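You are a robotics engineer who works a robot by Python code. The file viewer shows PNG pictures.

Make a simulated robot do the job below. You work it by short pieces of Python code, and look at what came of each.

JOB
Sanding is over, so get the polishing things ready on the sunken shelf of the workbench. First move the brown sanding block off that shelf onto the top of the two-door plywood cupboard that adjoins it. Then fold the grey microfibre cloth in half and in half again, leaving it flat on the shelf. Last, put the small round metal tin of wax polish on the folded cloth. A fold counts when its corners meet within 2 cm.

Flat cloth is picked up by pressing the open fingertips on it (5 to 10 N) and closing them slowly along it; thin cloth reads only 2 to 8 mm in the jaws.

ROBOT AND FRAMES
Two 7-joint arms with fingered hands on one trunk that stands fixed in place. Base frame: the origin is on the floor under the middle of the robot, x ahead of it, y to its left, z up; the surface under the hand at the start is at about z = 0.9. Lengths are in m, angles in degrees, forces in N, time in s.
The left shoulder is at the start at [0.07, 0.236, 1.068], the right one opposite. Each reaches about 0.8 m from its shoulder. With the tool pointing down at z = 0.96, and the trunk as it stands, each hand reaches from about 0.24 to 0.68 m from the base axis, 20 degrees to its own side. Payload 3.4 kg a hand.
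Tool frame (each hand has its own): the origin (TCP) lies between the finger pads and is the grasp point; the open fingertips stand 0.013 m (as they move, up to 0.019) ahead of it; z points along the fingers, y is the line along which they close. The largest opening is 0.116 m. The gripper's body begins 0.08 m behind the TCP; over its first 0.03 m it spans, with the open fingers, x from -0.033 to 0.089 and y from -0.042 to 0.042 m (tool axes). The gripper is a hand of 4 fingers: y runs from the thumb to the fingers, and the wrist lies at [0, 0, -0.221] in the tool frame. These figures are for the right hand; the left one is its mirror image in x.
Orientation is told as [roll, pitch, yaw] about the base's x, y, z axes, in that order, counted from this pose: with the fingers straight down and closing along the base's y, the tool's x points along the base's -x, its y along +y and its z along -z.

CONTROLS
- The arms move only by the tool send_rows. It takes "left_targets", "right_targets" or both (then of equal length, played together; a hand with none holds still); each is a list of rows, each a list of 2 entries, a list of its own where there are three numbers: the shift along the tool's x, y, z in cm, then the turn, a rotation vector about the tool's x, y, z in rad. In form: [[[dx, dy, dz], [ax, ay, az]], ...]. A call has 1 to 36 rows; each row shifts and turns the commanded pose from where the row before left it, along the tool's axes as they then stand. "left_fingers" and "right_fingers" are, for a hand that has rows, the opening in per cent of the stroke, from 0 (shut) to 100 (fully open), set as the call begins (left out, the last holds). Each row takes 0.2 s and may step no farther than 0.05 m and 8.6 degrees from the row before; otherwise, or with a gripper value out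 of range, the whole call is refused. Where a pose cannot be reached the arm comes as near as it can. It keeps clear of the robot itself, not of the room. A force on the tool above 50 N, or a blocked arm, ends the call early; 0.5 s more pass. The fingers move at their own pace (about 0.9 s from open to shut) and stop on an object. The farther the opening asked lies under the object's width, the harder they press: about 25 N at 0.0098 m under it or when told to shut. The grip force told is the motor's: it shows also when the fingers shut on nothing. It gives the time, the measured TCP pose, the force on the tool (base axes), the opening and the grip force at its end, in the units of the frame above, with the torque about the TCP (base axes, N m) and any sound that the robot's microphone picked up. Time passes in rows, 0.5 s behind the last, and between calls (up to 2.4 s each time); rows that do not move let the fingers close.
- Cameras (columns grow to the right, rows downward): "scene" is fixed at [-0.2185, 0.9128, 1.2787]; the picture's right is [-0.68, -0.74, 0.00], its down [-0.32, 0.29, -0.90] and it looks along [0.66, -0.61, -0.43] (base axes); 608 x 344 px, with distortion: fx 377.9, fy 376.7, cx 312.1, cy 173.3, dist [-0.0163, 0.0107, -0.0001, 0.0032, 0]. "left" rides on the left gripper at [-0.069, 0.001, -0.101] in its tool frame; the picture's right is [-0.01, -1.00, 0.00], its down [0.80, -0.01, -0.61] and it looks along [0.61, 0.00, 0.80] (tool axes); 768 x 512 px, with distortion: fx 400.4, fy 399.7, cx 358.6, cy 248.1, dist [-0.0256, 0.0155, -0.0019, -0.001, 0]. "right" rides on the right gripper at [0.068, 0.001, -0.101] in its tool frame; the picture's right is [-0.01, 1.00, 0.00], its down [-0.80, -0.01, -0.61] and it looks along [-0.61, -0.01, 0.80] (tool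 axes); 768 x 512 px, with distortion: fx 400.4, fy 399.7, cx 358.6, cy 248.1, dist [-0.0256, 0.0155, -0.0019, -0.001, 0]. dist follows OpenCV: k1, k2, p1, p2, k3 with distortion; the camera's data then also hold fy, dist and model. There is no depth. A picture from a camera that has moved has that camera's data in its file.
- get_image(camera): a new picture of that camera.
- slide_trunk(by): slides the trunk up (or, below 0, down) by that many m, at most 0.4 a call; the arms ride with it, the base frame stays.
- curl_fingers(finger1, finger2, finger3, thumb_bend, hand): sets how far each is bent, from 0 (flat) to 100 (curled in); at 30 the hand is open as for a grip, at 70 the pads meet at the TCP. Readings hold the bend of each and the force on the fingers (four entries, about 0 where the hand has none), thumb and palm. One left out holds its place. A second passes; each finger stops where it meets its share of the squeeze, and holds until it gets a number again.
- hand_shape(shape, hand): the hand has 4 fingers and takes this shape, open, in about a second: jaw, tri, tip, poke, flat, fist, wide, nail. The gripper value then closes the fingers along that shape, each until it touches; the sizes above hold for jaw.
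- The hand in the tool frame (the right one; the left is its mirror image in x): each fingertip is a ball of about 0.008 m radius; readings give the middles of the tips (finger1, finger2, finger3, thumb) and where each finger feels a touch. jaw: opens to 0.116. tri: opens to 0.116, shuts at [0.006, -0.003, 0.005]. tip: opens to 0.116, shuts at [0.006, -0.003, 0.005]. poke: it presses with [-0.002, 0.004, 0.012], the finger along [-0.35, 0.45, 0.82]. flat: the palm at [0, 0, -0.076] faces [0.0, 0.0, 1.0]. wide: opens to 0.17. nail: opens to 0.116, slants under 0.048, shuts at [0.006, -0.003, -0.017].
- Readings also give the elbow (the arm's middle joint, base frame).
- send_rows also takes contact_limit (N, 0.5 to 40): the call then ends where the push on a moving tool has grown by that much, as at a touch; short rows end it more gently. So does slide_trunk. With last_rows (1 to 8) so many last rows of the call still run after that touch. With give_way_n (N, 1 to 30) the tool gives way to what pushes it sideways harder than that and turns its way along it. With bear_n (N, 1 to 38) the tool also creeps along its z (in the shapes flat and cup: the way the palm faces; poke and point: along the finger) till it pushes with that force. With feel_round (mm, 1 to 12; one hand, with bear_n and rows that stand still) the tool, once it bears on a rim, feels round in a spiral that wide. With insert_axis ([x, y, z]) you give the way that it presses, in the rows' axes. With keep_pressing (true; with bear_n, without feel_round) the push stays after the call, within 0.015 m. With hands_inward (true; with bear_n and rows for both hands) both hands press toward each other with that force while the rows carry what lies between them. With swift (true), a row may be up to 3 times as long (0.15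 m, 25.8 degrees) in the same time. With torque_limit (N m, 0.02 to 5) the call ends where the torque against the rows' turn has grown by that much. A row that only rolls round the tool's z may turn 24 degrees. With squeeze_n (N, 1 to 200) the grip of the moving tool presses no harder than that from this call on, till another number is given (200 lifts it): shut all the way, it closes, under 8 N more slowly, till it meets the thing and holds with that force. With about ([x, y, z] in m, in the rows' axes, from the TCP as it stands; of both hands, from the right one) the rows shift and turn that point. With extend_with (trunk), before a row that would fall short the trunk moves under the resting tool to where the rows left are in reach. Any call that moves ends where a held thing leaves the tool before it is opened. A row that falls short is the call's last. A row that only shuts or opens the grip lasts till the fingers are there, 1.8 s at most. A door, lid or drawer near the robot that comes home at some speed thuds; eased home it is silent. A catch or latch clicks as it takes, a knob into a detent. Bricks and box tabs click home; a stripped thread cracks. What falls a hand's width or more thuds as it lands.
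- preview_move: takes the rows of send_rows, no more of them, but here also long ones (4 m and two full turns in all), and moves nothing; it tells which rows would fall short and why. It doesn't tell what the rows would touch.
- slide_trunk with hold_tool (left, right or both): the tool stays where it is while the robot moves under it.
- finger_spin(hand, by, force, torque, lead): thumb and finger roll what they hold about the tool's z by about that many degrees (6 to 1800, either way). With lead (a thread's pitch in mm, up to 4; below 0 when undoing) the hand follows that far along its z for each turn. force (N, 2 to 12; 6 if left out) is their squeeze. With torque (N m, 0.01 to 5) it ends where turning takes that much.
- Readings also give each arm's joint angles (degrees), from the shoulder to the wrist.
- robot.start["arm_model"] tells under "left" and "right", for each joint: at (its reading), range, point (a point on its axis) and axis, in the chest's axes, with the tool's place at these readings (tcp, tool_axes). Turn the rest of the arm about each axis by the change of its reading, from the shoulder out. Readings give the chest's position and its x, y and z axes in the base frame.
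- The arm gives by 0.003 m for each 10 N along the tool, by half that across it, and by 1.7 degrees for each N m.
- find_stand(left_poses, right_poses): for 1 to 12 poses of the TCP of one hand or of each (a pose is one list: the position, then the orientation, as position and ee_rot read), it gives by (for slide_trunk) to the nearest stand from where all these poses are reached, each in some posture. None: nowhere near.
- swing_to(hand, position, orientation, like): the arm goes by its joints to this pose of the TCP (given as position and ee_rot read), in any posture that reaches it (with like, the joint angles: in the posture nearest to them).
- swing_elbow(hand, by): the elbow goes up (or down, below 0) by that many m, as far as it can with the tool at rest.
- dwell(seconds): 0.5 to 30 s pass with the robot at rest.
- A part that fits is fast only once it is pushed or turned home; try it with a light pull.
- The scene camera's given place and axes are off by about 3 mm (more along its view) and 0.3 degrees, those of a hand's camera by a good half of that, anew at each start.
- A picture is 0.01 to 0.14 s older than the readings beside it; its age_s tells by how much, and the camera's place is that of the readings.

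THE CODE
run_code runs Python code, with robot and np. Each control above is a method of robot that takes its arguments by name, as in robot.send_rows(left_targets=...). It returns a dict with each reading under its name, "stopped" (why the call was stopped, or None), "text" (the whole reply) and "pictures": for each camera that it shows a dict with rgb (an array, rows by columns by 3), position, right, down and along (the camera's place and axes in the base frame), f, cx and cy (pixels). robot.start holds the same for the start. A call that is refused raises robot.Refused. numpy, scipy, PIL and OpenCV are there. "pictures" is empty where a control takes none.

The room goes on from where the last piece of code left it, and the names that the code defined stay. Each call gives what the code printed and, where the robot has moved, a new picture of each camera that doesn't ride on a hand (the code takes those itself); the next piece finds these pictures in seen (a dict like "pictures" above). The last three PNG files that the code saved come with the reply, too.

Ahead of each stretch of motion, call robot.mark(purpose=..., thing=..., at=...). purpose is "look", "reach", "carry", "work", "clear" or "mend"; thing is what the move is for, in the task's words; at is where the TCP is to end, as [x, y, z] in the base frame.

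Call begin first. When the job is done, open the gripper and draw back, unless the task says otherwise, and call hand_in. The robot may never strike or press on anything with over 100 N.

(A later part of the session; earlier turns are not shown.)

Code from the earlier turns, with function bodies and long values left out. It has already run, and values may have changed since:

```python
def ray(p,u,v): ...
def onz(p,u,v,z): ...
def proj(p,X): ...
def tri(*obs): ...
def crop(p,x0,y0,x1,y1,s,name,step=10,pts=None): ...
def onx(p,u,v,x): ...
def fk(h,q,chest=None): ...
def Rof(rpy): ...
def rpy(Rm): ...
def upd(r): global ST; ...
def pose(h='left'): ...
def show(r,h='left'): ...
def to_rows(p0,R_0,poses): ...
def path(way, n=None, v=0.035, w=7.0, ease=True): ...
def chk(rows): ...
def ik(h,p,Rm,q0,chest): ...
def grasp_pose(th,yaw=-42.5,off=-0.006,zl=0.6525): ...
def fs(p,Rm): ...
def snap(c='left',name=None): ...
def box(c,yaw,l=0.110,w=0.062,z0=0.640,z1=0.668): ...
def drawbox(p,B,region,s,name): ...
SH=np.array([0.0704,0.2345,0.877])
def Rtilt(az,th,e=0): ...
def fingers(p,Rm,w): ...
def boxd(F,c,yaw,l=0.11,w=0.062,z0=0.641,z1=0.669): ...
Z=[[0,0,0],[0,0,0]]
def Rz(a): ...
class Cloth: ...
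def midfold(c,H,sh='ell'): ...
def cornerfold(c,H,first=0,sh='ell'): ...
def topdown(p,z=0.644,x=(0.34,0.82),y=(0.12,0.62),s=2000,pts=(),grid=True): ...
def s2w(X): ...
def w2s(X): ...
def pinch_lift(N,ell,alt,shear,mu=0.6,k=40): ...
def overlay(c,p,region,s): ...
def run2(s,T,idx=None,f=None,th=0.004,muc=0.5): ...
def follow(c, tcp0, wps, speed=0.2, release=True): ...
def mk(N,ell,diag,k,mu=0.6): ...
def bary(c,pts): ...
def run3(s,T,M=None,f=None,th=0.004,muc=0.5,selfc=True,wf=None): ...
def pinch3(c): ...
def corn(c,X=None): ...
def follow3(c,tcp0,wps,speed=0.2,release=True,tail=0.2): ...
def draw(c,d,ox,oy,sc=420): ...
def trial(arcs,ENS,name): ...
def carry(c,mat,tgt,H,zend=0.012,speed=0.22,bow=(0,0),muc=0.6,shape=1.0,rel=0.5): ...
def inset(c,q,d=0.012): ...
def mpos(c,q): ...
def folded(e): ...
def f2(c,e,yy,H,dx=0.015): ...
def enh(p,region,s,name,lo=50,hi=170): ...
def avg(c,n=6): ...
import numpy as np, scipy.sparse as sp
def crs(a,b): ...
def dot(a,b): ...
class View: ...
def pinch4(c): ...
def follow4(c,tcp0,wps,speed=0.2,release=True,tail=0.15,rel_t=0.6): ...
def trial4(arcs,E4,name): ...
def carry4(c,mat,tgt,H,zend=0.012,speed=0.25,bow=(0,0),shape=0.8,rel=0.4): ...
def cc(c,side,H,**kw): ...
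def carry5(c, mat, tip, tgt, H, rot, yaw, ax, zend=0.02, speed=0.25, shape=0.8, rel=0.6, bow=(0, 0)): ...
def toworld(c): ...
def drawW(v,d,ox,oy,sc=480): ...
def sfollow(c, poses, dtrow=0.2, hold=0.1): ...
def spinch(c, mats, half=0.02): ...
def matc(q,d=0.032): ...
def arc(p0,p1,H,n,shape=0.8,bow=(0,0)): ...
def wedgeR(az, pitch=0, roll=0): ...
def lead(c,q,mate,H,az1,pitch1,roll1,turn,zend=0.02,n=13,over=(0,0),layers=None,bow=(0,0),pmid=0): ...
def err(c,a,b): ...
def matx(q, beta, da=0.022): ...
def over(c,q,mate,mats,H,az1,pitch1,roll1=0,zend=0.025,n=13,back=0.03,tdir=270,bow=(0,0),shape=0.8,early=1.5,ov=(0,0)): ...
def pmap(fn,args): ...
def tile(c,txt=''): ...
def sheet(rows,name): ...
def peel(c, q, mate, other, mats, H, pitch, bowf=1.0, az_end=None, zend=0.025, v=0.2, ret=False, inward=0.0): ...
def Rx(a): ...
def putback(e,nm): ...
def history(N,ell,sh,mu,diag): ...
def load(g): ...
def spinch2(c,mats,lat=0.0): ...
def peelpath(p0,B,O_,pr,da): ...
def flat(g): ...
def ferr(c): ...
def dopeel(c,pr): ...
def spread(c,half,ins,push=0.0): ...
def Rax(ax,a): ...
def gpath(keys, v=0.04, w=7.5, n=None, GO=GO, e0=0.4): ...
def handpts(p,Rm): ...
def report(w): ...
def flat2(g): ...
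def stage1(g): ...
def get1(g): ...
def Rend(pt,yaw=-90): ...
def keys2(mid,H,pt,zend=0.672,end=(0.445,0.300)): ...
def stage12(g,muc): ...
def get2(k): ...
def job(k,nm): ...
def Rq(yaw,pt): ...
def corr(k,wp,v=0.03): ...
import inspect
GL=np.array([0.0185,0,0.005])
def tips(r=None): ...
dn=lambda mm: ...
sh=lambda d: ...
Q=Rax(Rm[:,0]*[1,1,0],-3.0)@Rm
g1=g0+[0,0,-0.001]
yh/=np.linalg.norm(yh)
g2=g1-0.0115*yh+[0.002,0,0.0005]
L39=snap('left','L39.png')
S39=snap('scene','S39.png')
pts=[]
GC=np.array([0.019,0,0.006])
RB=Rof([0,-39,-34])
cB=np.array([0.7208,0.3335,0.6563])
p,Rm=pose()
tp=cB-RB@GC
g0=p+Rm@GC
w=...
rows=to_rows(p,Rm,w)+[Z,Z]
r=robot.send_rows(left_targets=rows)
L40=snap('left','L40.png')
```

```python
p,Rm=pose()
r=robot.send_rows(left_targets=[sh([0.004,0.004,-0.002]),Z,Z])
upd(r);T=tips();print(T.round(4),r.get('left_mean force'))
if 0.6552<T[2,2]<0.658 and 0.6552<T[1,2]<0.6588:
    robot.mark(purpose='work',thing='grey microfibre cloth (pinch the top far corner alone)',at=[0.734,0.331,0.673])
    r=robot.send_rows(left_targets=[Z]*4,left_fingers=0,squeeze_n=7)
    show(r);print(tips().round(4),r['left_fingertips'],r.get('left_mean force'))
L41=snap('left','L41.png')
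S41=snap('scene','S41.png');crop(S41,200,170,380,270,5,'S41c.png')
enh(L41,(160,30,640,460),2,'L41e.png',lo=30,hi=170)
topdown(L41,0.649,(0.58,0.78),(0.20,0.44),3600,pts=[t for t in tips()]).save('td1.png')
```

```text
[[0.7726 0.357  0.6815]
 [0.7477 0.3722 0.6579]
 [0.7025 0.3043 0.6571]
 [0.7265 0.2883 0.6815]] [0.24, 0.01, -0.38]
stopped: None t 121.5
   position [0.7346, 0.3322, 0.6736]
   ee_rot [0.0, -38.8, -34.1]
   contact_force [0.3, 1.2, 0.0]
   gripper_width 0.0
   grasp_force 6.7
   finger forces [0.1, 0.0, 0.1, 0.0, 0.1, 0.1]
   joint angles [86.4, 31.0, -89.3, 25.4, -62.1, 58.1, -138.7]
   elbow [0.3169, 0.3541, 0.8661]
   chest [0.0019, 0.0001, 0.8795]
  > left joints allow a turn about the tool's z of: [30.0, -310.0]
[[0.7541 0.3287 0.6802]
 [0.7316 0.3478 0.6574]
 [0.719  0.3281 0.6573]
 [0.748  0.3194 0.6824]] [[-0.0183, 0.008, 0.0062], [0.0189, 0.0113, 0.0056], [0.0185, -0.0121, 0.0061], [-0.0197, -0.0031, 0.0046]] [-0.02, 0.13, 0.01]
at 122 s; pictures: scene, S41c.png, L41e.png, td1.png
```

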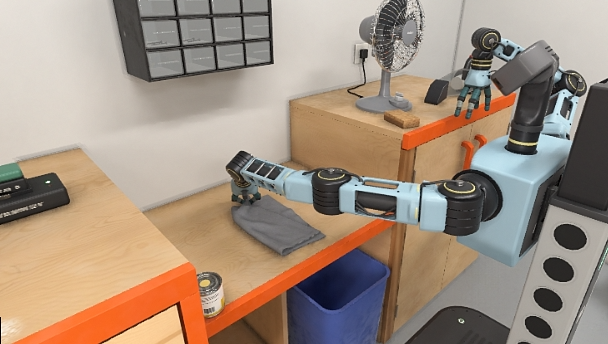

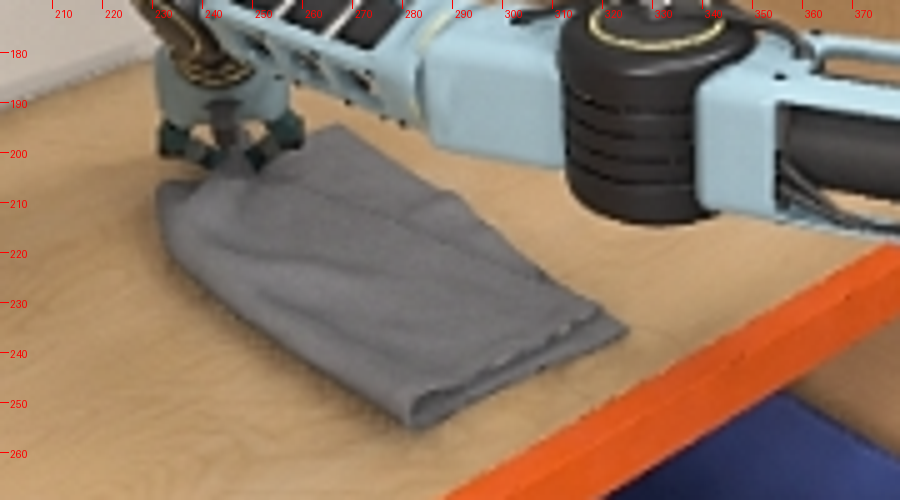

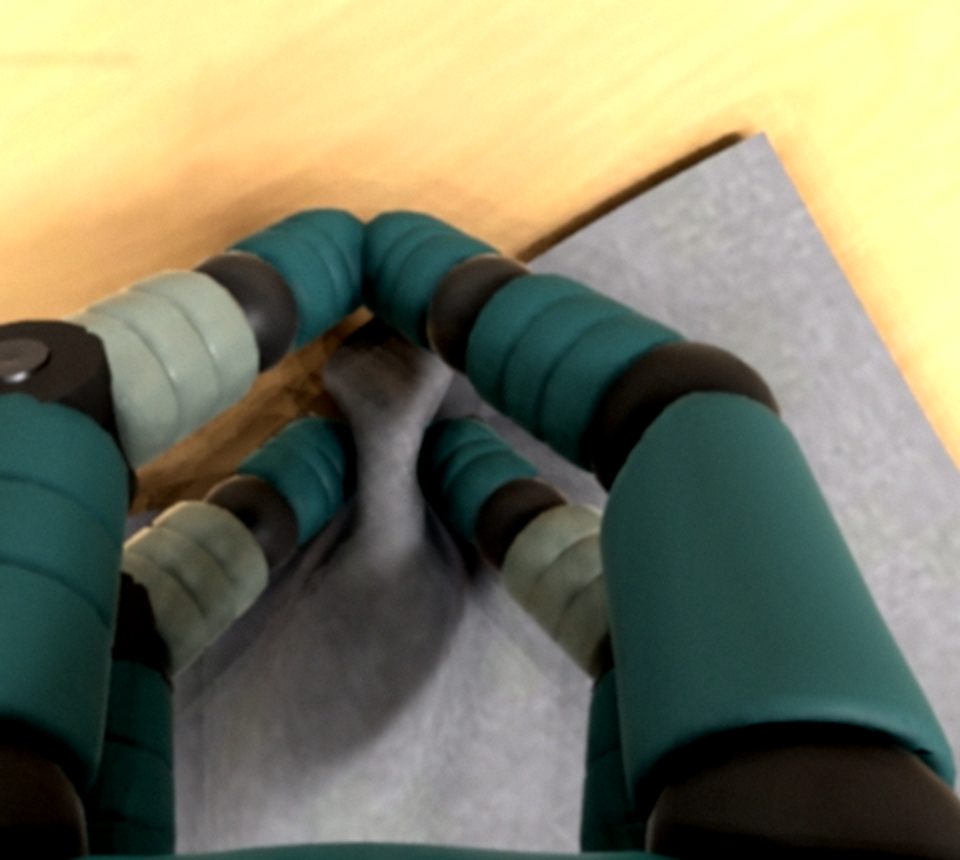

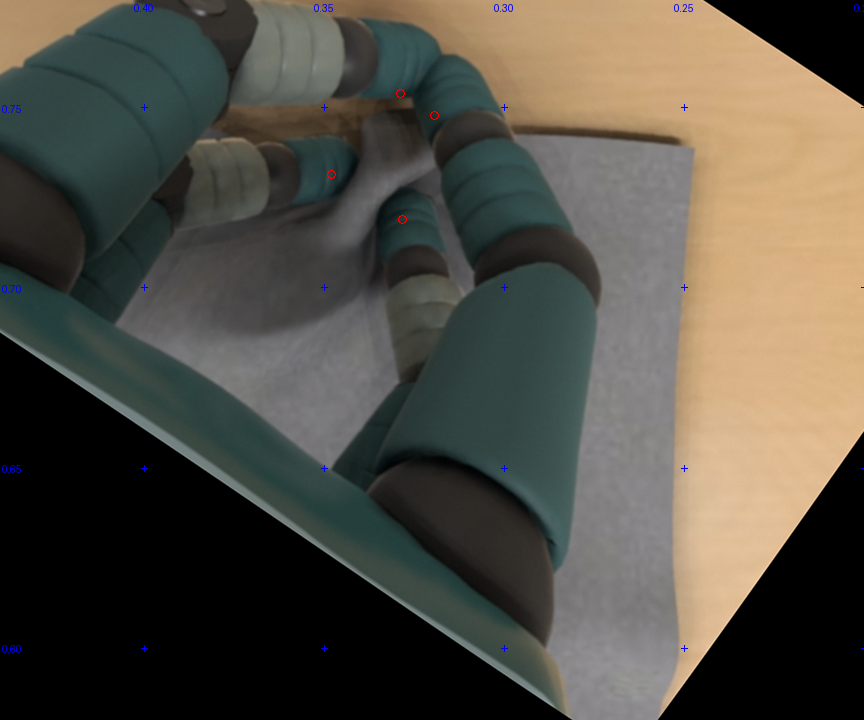

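```python
p,Rm=pose()
r=robot.send_rows(left_targets=[sh([0,0,0.002]),sh([0,0,0.004]),sh([0,0,0.002])],left_fingers=22)
show(r);print(tips().round(4),r['left_fingertips'],r.get('left_mean force'))
L42=snap('left','L42.png')
S42=snap('scene','S42.png');crop(S42,220,185,300,235,12,'S42c.png')
enh(L42,(160,30,640,460),2,'L42e.png',lo=30,hi=170)
topdown(L42,0.649,(0.58,0.78),(0.20,0.44),3600,pts=[t for t in tips()]).save('td1.png')
for P in [(0.725,0.338,0.66),(0.725,0.338,0.67),(0.725,0.338,0.68),(0.74,0.328,0.66),(0.74,0.328,0.67)]: print(P,proj(S42,P).round(1))
```

```text
stopped: None t 125.3
   position [0.7346, 0.3315, 0.6807]
   ee_rot [0.0, -38.8, -34.1]
   contact_force [0.2, -0.9, 0.4]
   gripper_width 0.0242
   grasp_force 0.1
   finger forces [0.0, 0.1, 0.0, 0.0, 0.0, 0.1]
   joint angles [87.3, 31.1, -89.5, 26.0, -62.4, 58.6, -137.9]
   elbow [0.3167, 0.3537, 0.8703]
   chest [0.002, 0.0001, 0.8795]
  > left joints allow a turn about the tool's z of: [30.0, -310.0]
[[0.7602 0.3382 0.6888]
 [0.7376 0.3568 0.6648]
 [0.7122 0.3197 0.6656]
 [0.7374 0.3046 0.6886]] [[-0.0187, 0.0199, 0.0046], [0.0191, 0.0226, 0.0051], [0.0188, -0.0223, 0.0043], [-0.0185, -0.0207, 0.0048]] None
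(0.725, 0.338, 0.66) [[246.9 200.7]]
(0.725, 0.338, 0.67) [[246.7 198. ]]
(0.725, 0.338, 0.68) [[246.5 195.4]]
(0.74, 0.328, 0.66) [[246.9 198. ]]
(0.74, 0.328, 0.67) [[246.7 195.4]]
at 125 s; pictures: scene, S42c.png, L42e.png, td1.png
```

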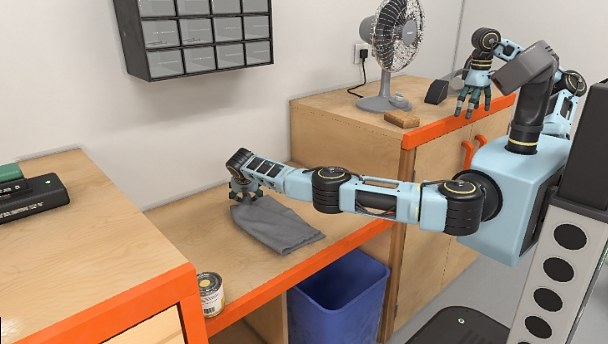

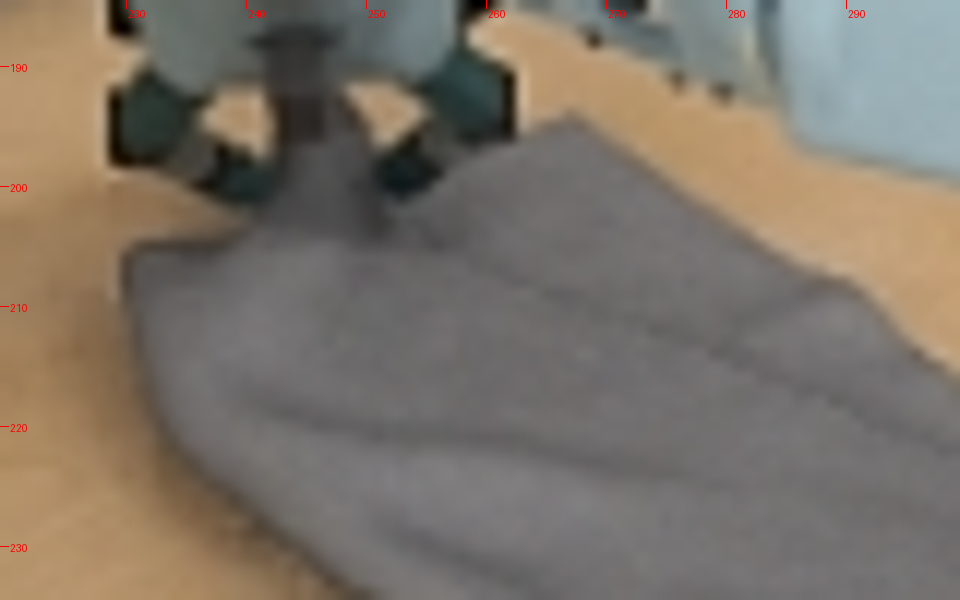

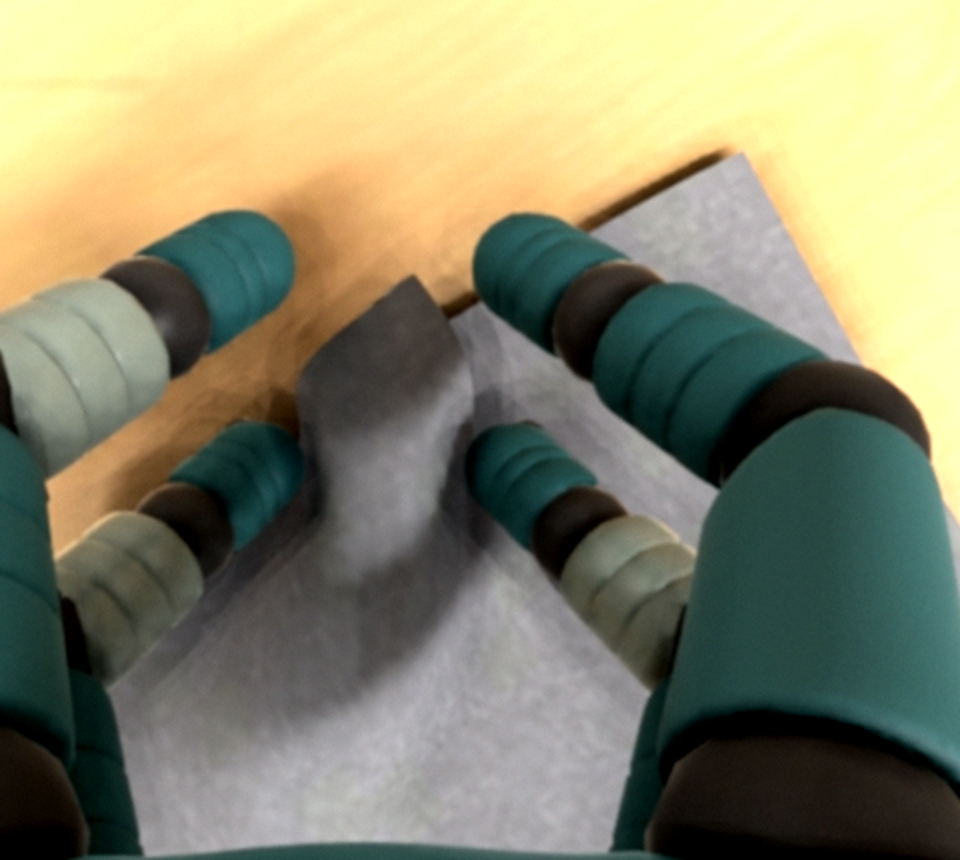

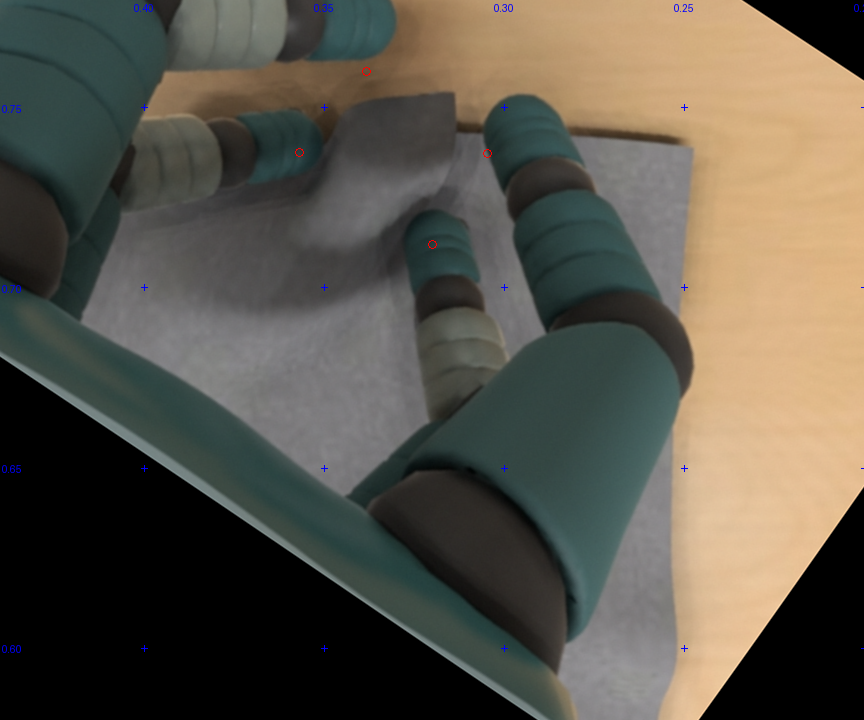

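```python
from PIL import Image
ims=[robot.get_image(camera='scene')['pictures']['scene']['rgb'].astype(float) for _ in range(3)]
S42a=dict(S42);S42a['rgb']=np.mean(ims+[S42['rgb'].astype(float)],0).astype(np.uint8)
pts=[]
for nm,(u,v) in dict(B=(413,275),fe=(310,362),re=(470,385),c1=(385,420),c2=(375,500),c3=(350,570)).items():
    out=[]
    for z in(0.65,0.66,0.67,0.68,0.69):
        P=onz(L42,160+u/2,30+v/2,z);q=proj(S42,P)[0];out.append(q.round(1))
        if nm in('B','fe','re','c2'):pts.append(q)
    print(nm,onz(L42,160+u/2,30+v/2,0.67).round(3),[tuple(o) for o in np.array(out).tolist()])
crop(S42a,232,184,264,210,30,'S42c.png',step=5,pts=pts)
enh(S42a,(232,184,264,210),30,'S42e.png',lo=30,hi=130)
```

```text
B [0.75  0.317 0.67 ] [(248.3, 197.8), (248.0, 195.5), (247.7, 193.3), (247.4, 191.0), (247.1, 188.7)]
fe [0.748 0.339 0.67 ] [(242.5, 200.6), (242.5, 198.1), (242.6, 195.7), (242.7, 193.2), (242.8, 190.7)]
re [0.73  0.319 0.67 ] [(251.6, 200.6), (251.1, 198.1), (250.6, 195.6), (250.1, 193.2), (249.6, 190.6)]
c1 [0.733 0.334 0.67 ] [(246.7, 201.9), (246.5, 199.3), (246.3, 196.8), (246.1, 194.2), (245.9, 191.6)]
c2 [0.723 0.343 0.67 ] [(246.1, 204.2), (246.0, 201.5), (245.8, 198.7), (245.7, 196.0), (245.5, 193.2)]
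c3 [0.716 0.353 0.67 ] [(244.7, 206.3), (244.6, 203.4), (244.5, 200.6), (244.5, 197.6), (244.4, 194.7)]
at 125 s; pictures: S42c.png, S42e.png
```

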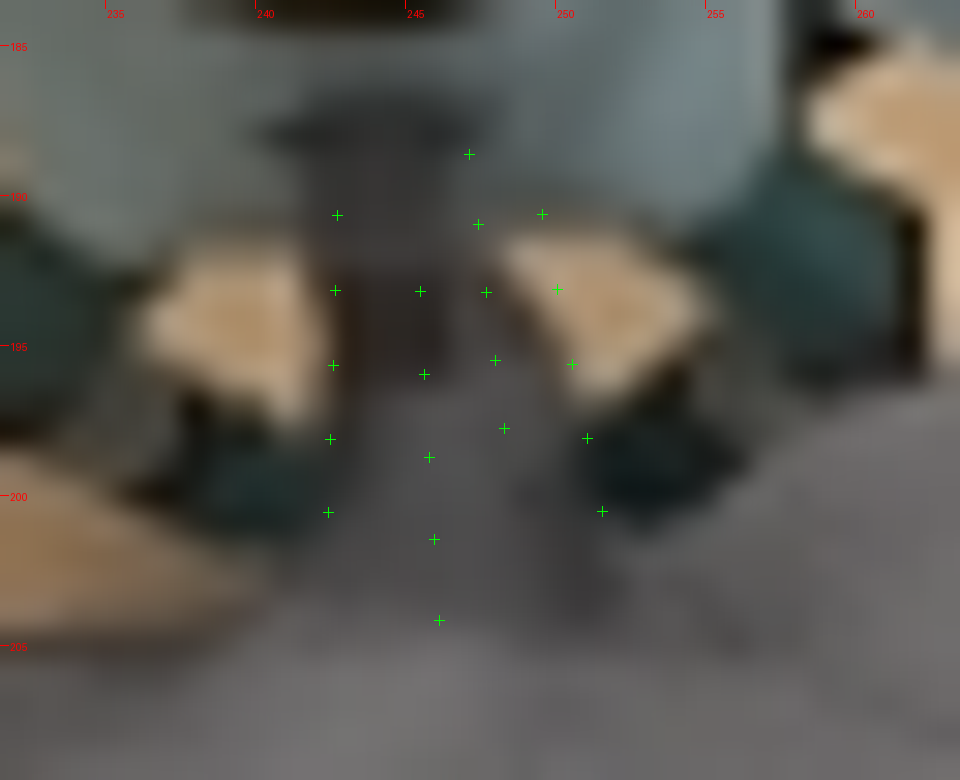

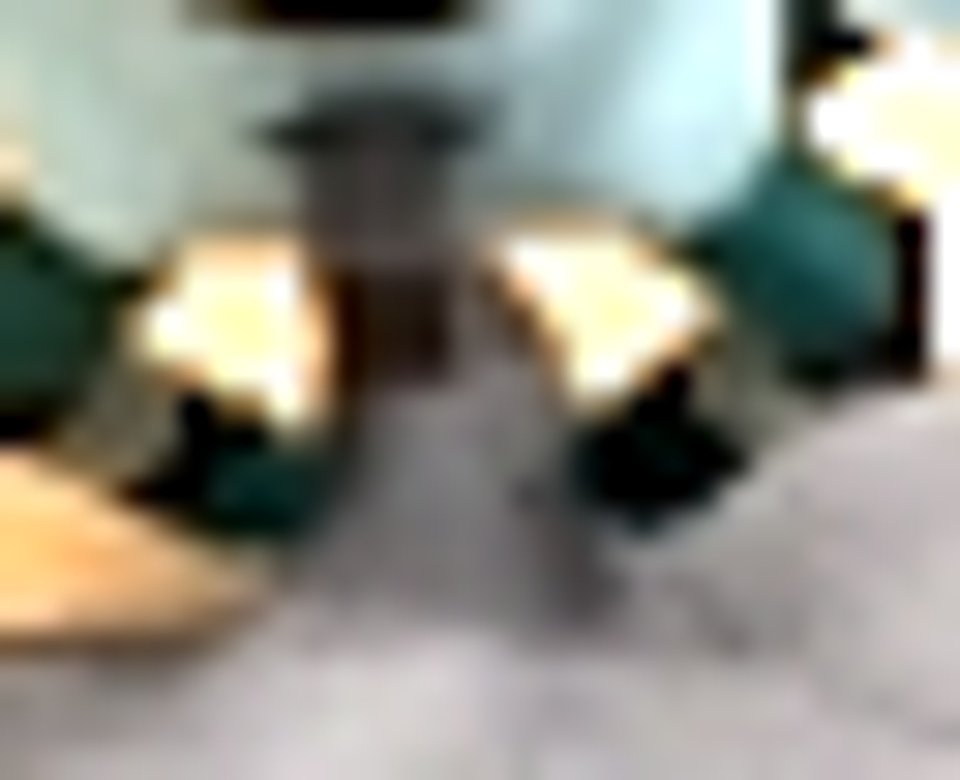

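```python
p,Rm=pose()
r=robot.send_rows(left_targets=[sh([0.003,-0.002,0.004])]);upd(r)
r=robot.send_rows(left_targets=[Z]*2,left_fingers=0,squeeze_n=12)
upd(r);print(tips().round(4),r['left_fingertips'])
L43=snap('left','L43.png')
robot.mark(purpose='work',thing='grey microfibre cloth (peel the top far corner off the lower layer)',at=[0.728,0.332,0.715])
p,Rm=pose()
w=path([(p,Rm),(p+[-0.009,0.003,0.03],Rm)],n=5)
r=robot.send_rows(left_targets=to_rows(p,Rm,w))
show(r);print(tips().round(4),r['left_fingertips'])
L44=snap('left','L44.png')
S44=snap('scene','S44.png');crop(S44,200,170,380,270,5,'S44c.png')
enh(L44,(160,30,640,460),2,'L44e.png',lo=30,hi=170)
topdown(L44,0.646,(0.58,0.78),(0.20,0.44),3600,pts=[t for t in tips()]).save('td1.png')
```

```text
[[0.757  0.3253 0.692 ]
 [0.7334 0.3446 0.6681]
 [0.723  0.3273 0.6682]
 [0.7513 0.318  0.6924]] [[-0.0194, 0.0067, 0.0059], [0.0192, 0.0093, 0.0054], [0.0183, -0.0109, 0.0061], [-0.0192, -0.0026, 0.0052]]
stopped: None t 129.7
   position [0.7291, 0.3325, 0.7151]
   ee_rot [0.0, -38.8, -34.1]
   contact_force [0.6, -0.1, -1.1]
   gripper_width 0.0
   grasp_force 11.7
   finger forces [0.1, 0.0, 0.1, 0.1, 0.0, 0.0]
   joint angles [91.1, 35.4, -90.5, 33.4, -64.4, 60.1, -132.8]
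   elbow [0.3112, 0.3675, 0.8842]
   chest [0.0019, 0.0002, 0.8795]
  > left joints allow a turn about the tool's z of: [40.0, -310.0]
[[0.7484 0.3275 0.7227]
 [0.7247 0.3467 0.6989]
 [0.7143 0.3293 0.6989]
 [0.7427 0.3201 0.7231]] [[-0.0194, 0.0067, 0.0059], [0.0192, 0.0093, 0.0054], [0.0183, -0.0109, 0.0061], [-0.0192, -0.0026, 0.0052]]
at 130 s; pictures: scene, S44c.png, L44e.png, td1.png
```

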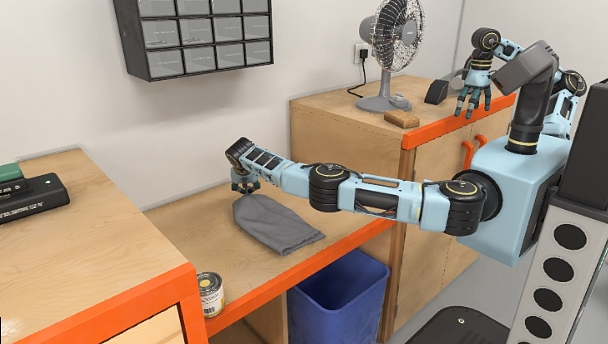

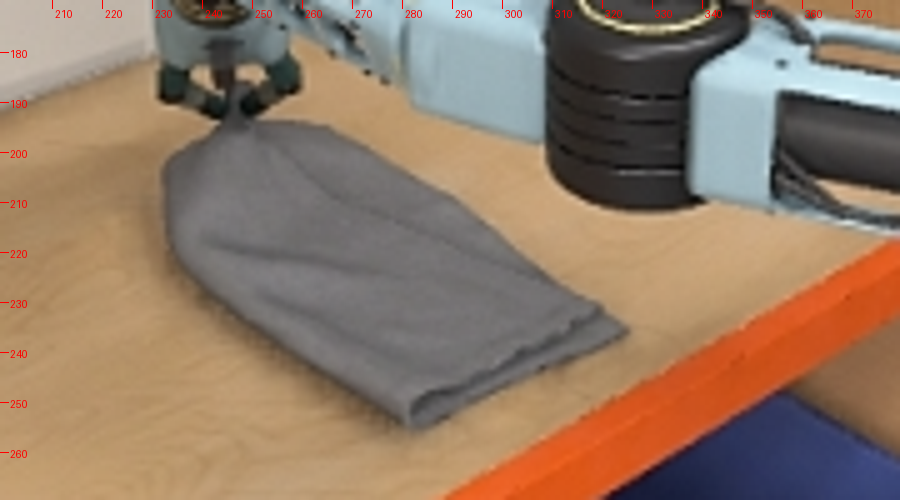

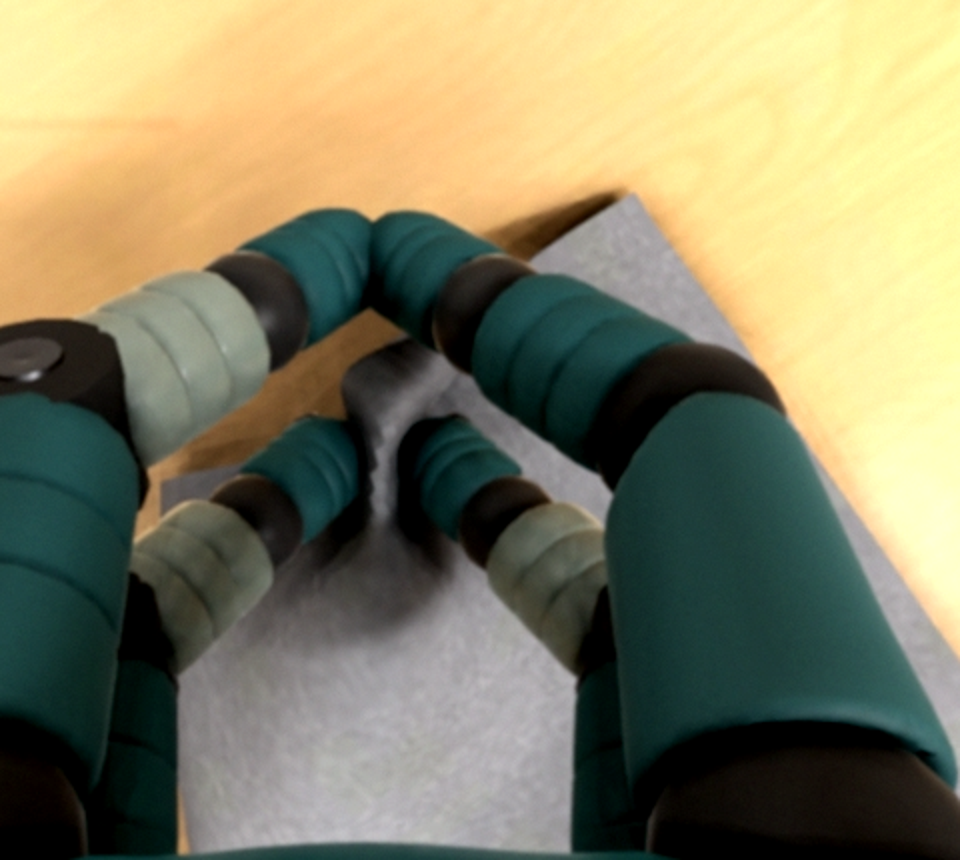

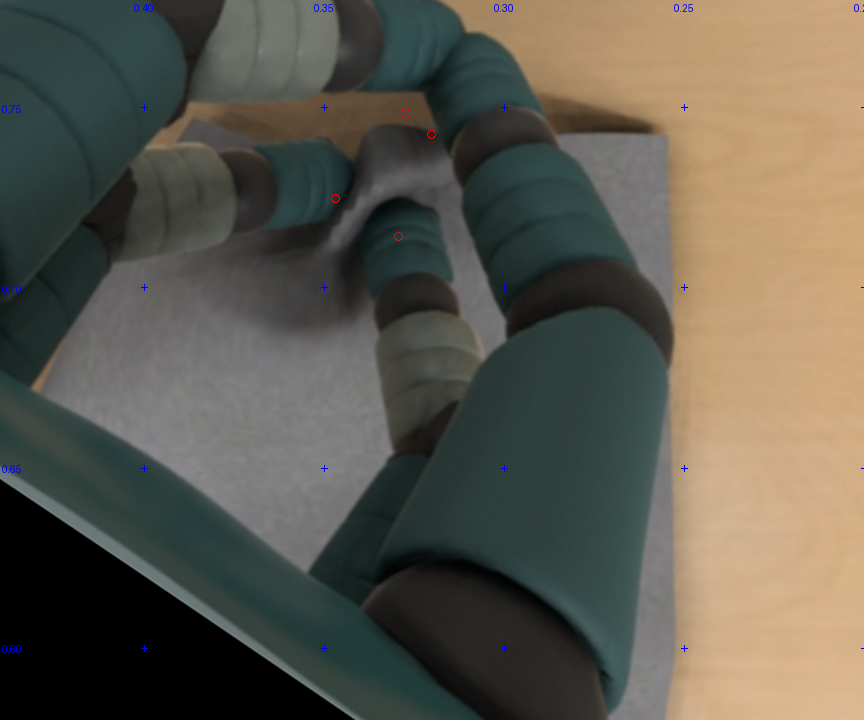

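```python
topdown(S44,0.646,(0.36,0.80),(0.18,0.48),2200).save('td2.png')
topdown(S39,0.646,(0.36,0.80),(0.18,0.48),2200).save('td3.png')
crop(L44,300,170,420,320,7,'c1.png')
```

```text
at 130 s; pictures: td2.png, td3.png, c1.png
```

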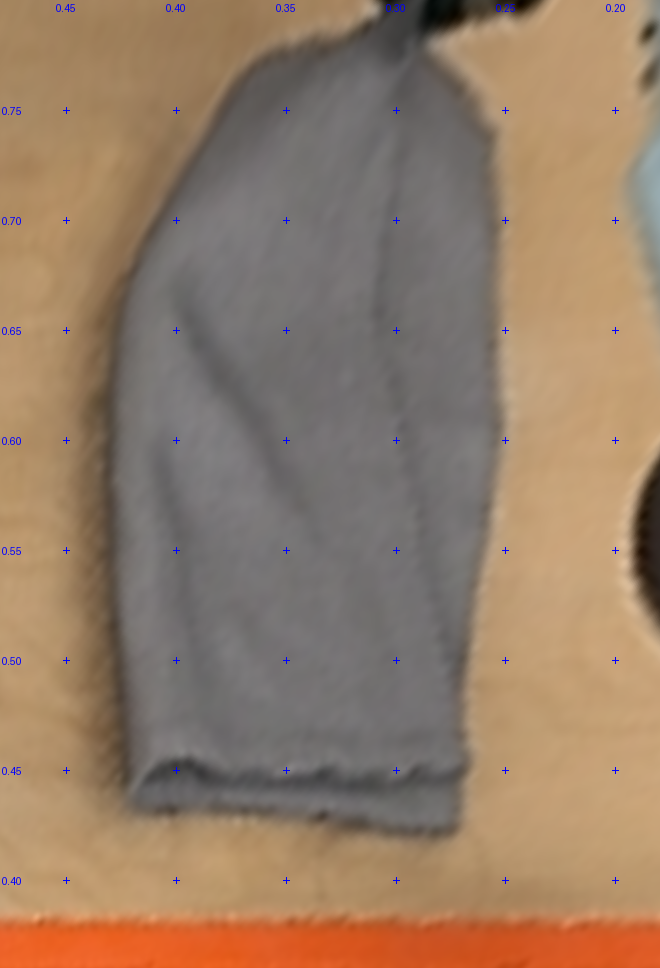

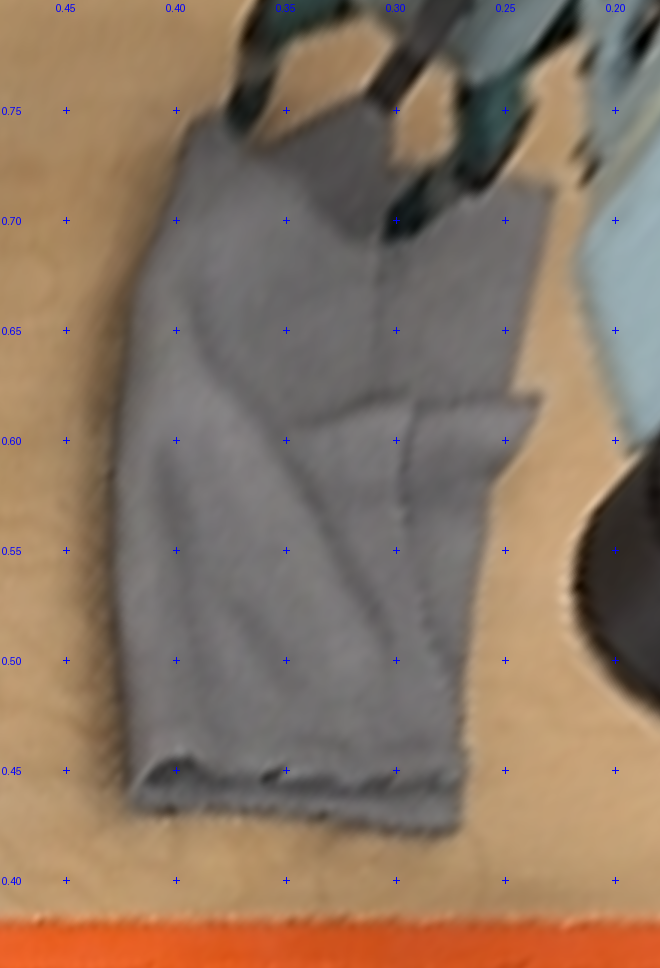

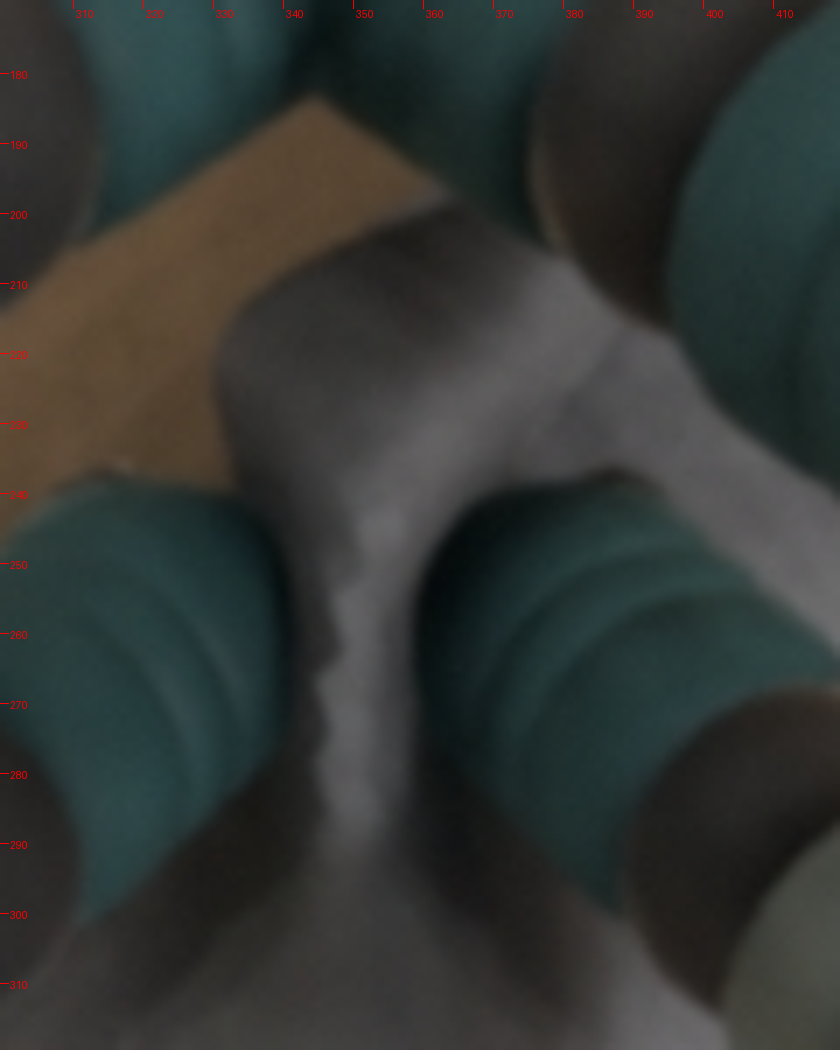

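```python
robot.mark(purpose='mend',thing='grey microfibre cloth (lay both layers down and spread them flat)',at=[0.728,0.330,0.678])
p,Rm=pose()
w=path([(p,Rm),(p+[0.006,0.005,-0.027],Rm)],n=4)
r=robot.send_rows(left_targets=to_rows(p,Rm,w));upd(r)
p,Rm=pose()
RB=Rof([0,-37,-30]);cB=np.array([0.719,0.334,0.665])
w=path([(p,Rm),(cB-RB@GC,RB)],n=3)
r=robot.send_rows(left_targets=[Z]+to_rows(p,Rm,w),left_fingers=45)
show(r);print(tips().round(4),r['left_fingertips'])
L45=snap('left','L45.png')
S45=snap('scene','S45.png');crop(S45,200,170,380,270,5,'S45c.png')
enh(L45,(160,30,640,460),2,'L45e.png',lo=30,hi=170)
topdown(L45,0.649,(0.58,0.78),(0.20,0.44),3600,pts=[t for t in tips()]).save('td1.png')
```

```text
stopped: None t 134.4
   position [0.7301, 0.3286, 0.6819]
   ee_rot [-0.2, -37.4, -29.7]
   contact_force [-0.7, -1.1, -0.9]
   gripper_width 0.0523
   grasp_force 0.1
   finger forces [0.1, 0.0, 0.1, 0.0, 0.1, 0.0]
   joint angles [88.9, 36.5, -92.7, 38.0, -67.0, 55.1, -125.6]
   elbow [0.3074, 0.3786, 0.8753]
   chest [0.0019, 0.0001, 0.8795]
  > left joints allow a turn about the tool's z of: [40.0, -310.0]
[[0.7625 0.3491 0.6895]
 [0.7365 0.3646 0.6667]
 [0.702  0.3051 0.666 ]
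 [0.7286 0.2902 0.6891]] [[-0.0189, 0.0339, 0.0048], [0.019, 0.0344, 0.0045], [0.0198, -0.0343, 0.005], [-0.0185, -0.0341, 0.0052]]
at 135 s; pictures: scene, S45c.png, L45e.png, td1.png
```

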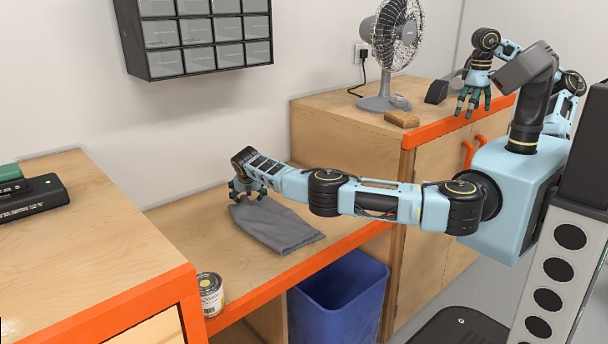

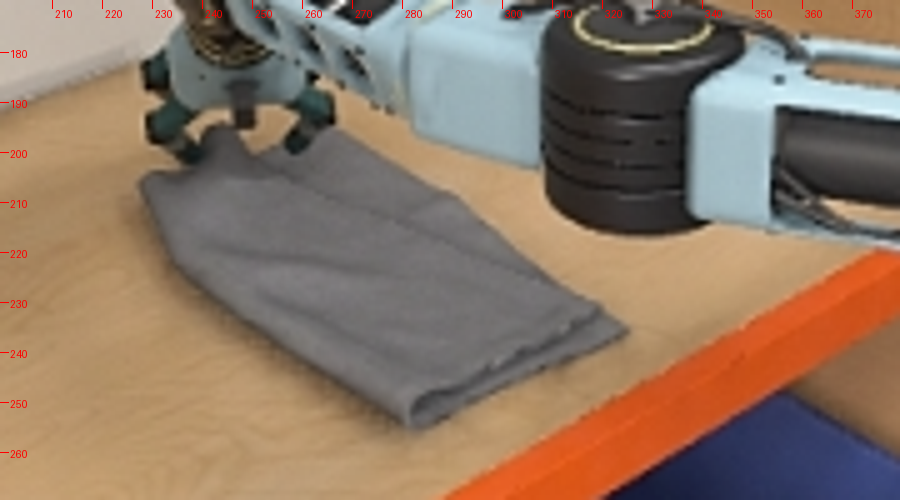

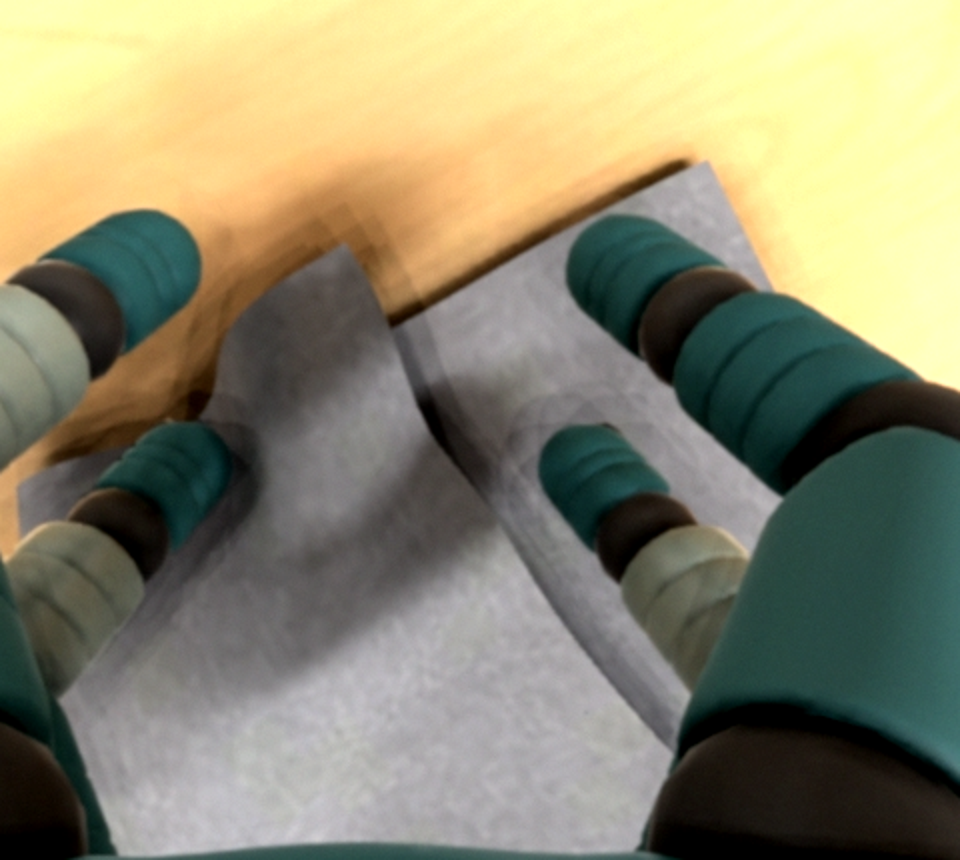

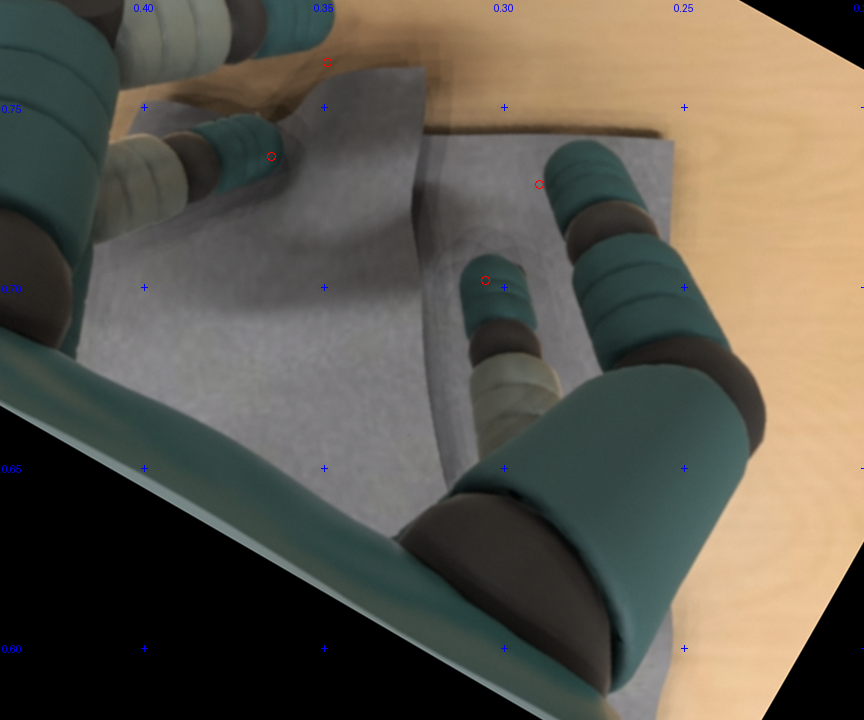

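```python
def Rball(bl,br,tilt):
    # orientation with the closing axis from the right ball to the left ball, fingers tilted forward by tilt
    y=np.array(bl,float)-br;y/=np.linalg.norm(y)
    f=np.cross(y,[0,0,1]);f/=np.linalg.norm(f)
    d=np.cross(y,f); d*=np.sign(-d[2])
    z=np.sin(np.radians(tilt))*f+np.cos(np.radians(tilt))*d
    return np.array([np.cross(y,z),y,z]).T
def pball(bl,br,tilt,G=GC):
    Q=Rball(bl,br,tilt);return ((np.array(bl)+br)/2-Q@G,Q)
p,Rm=pose()
A1=pball([0.7365,0.3655,0.6550],[0.7025,0.306,0.6500],37.5)
A2=pball([0.7425,0.3946,0.6545],[0.701,0.300,0.6500],38.5)
for a in(A1,A2):print(a[0].round(4),rpy(a[1]).round(1),np.linalg.norm(a[0]-0.2214*a[1][:,2]-SH))
r=robot.send_rows(left_targets=to_rows(p,Rm,path([(p,Rm),A1],n=3))+[Z,Z]);upd(r);print(tips().round(4),r.get('left_mean force'))
r=robot.send_rows(left_targets=to_rows(*A1,path([A1,A2],n=2))+[Z,Z],left_fingers=75)
show(r);print(tips().round(4),r['left_fingertips'],r.get('left_mean force'))
L46=snap('left','L46.png')
S46=snap('scene','S46.png');crop(S46,200,170,380,270,5,'S46c.png')
enh(L46,(130,30,640,460),2,'L46e.png',lo=30,hi=170)
topdown(L46,0.649,(0.58,0.78),(0.22,0.46),3600,pts=[t for t in tips()]).save('td1.png')
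```

```text
[0.7288 0.3291 0.6688] [  5.3 -37.4 -32.9] 0.5567601044534355
[0.7317 0.3422 0.6688] [  3.2 -38.5 -25.7] 0.5555635657547311
[[0.7598 0.3491 0.6797]
 [0.7345 0.3661 0.6571]
 [0.7001 0.3069 0.6512]
 [0.7259 0.2904 0.6741]] [-0.02, 0.01, -0.42]
stopped: None t 136.8
   position [0.73, 0.3425, 0.6689]
   ee_rot [3.6, -38.0, -26.1]
   contact_force [-0.2, -0.1, 0.0]
   gripper_width 0.0874
   grasp_force 0.1
   finger forces [0.0, 0.1, 0.0, 0.0, 0.0, 0.0]
   joint angles [89.2, 40.8, -96.8, 47.0, -73.4, 47.4, -114.1]
   elbow [0.2961, 0.3927, 0.8721]
   chest [0.0018, 0.0002, 0.8795]
  > left joints allow a turn about the tool's z of: [60.0, -300.0]
[[0.7674 0.3821 0.6787]
 [0.7397 0.3948 0.6562]
 [0.6973 0.299  0.6508]
 [0.7259 0.2888 0.6749]] [[-0.0187, 0.0518, 0.0055], [0.0191, 0.0511, 0.0044], [0.0192, -0.0538, 0.0046], [-0.0194, -0.0504, 0.0044]] [0.08, -0.14, 0.44]
at 137 s; pictures: scene, S46c.png, L46e.png, td1.png
```

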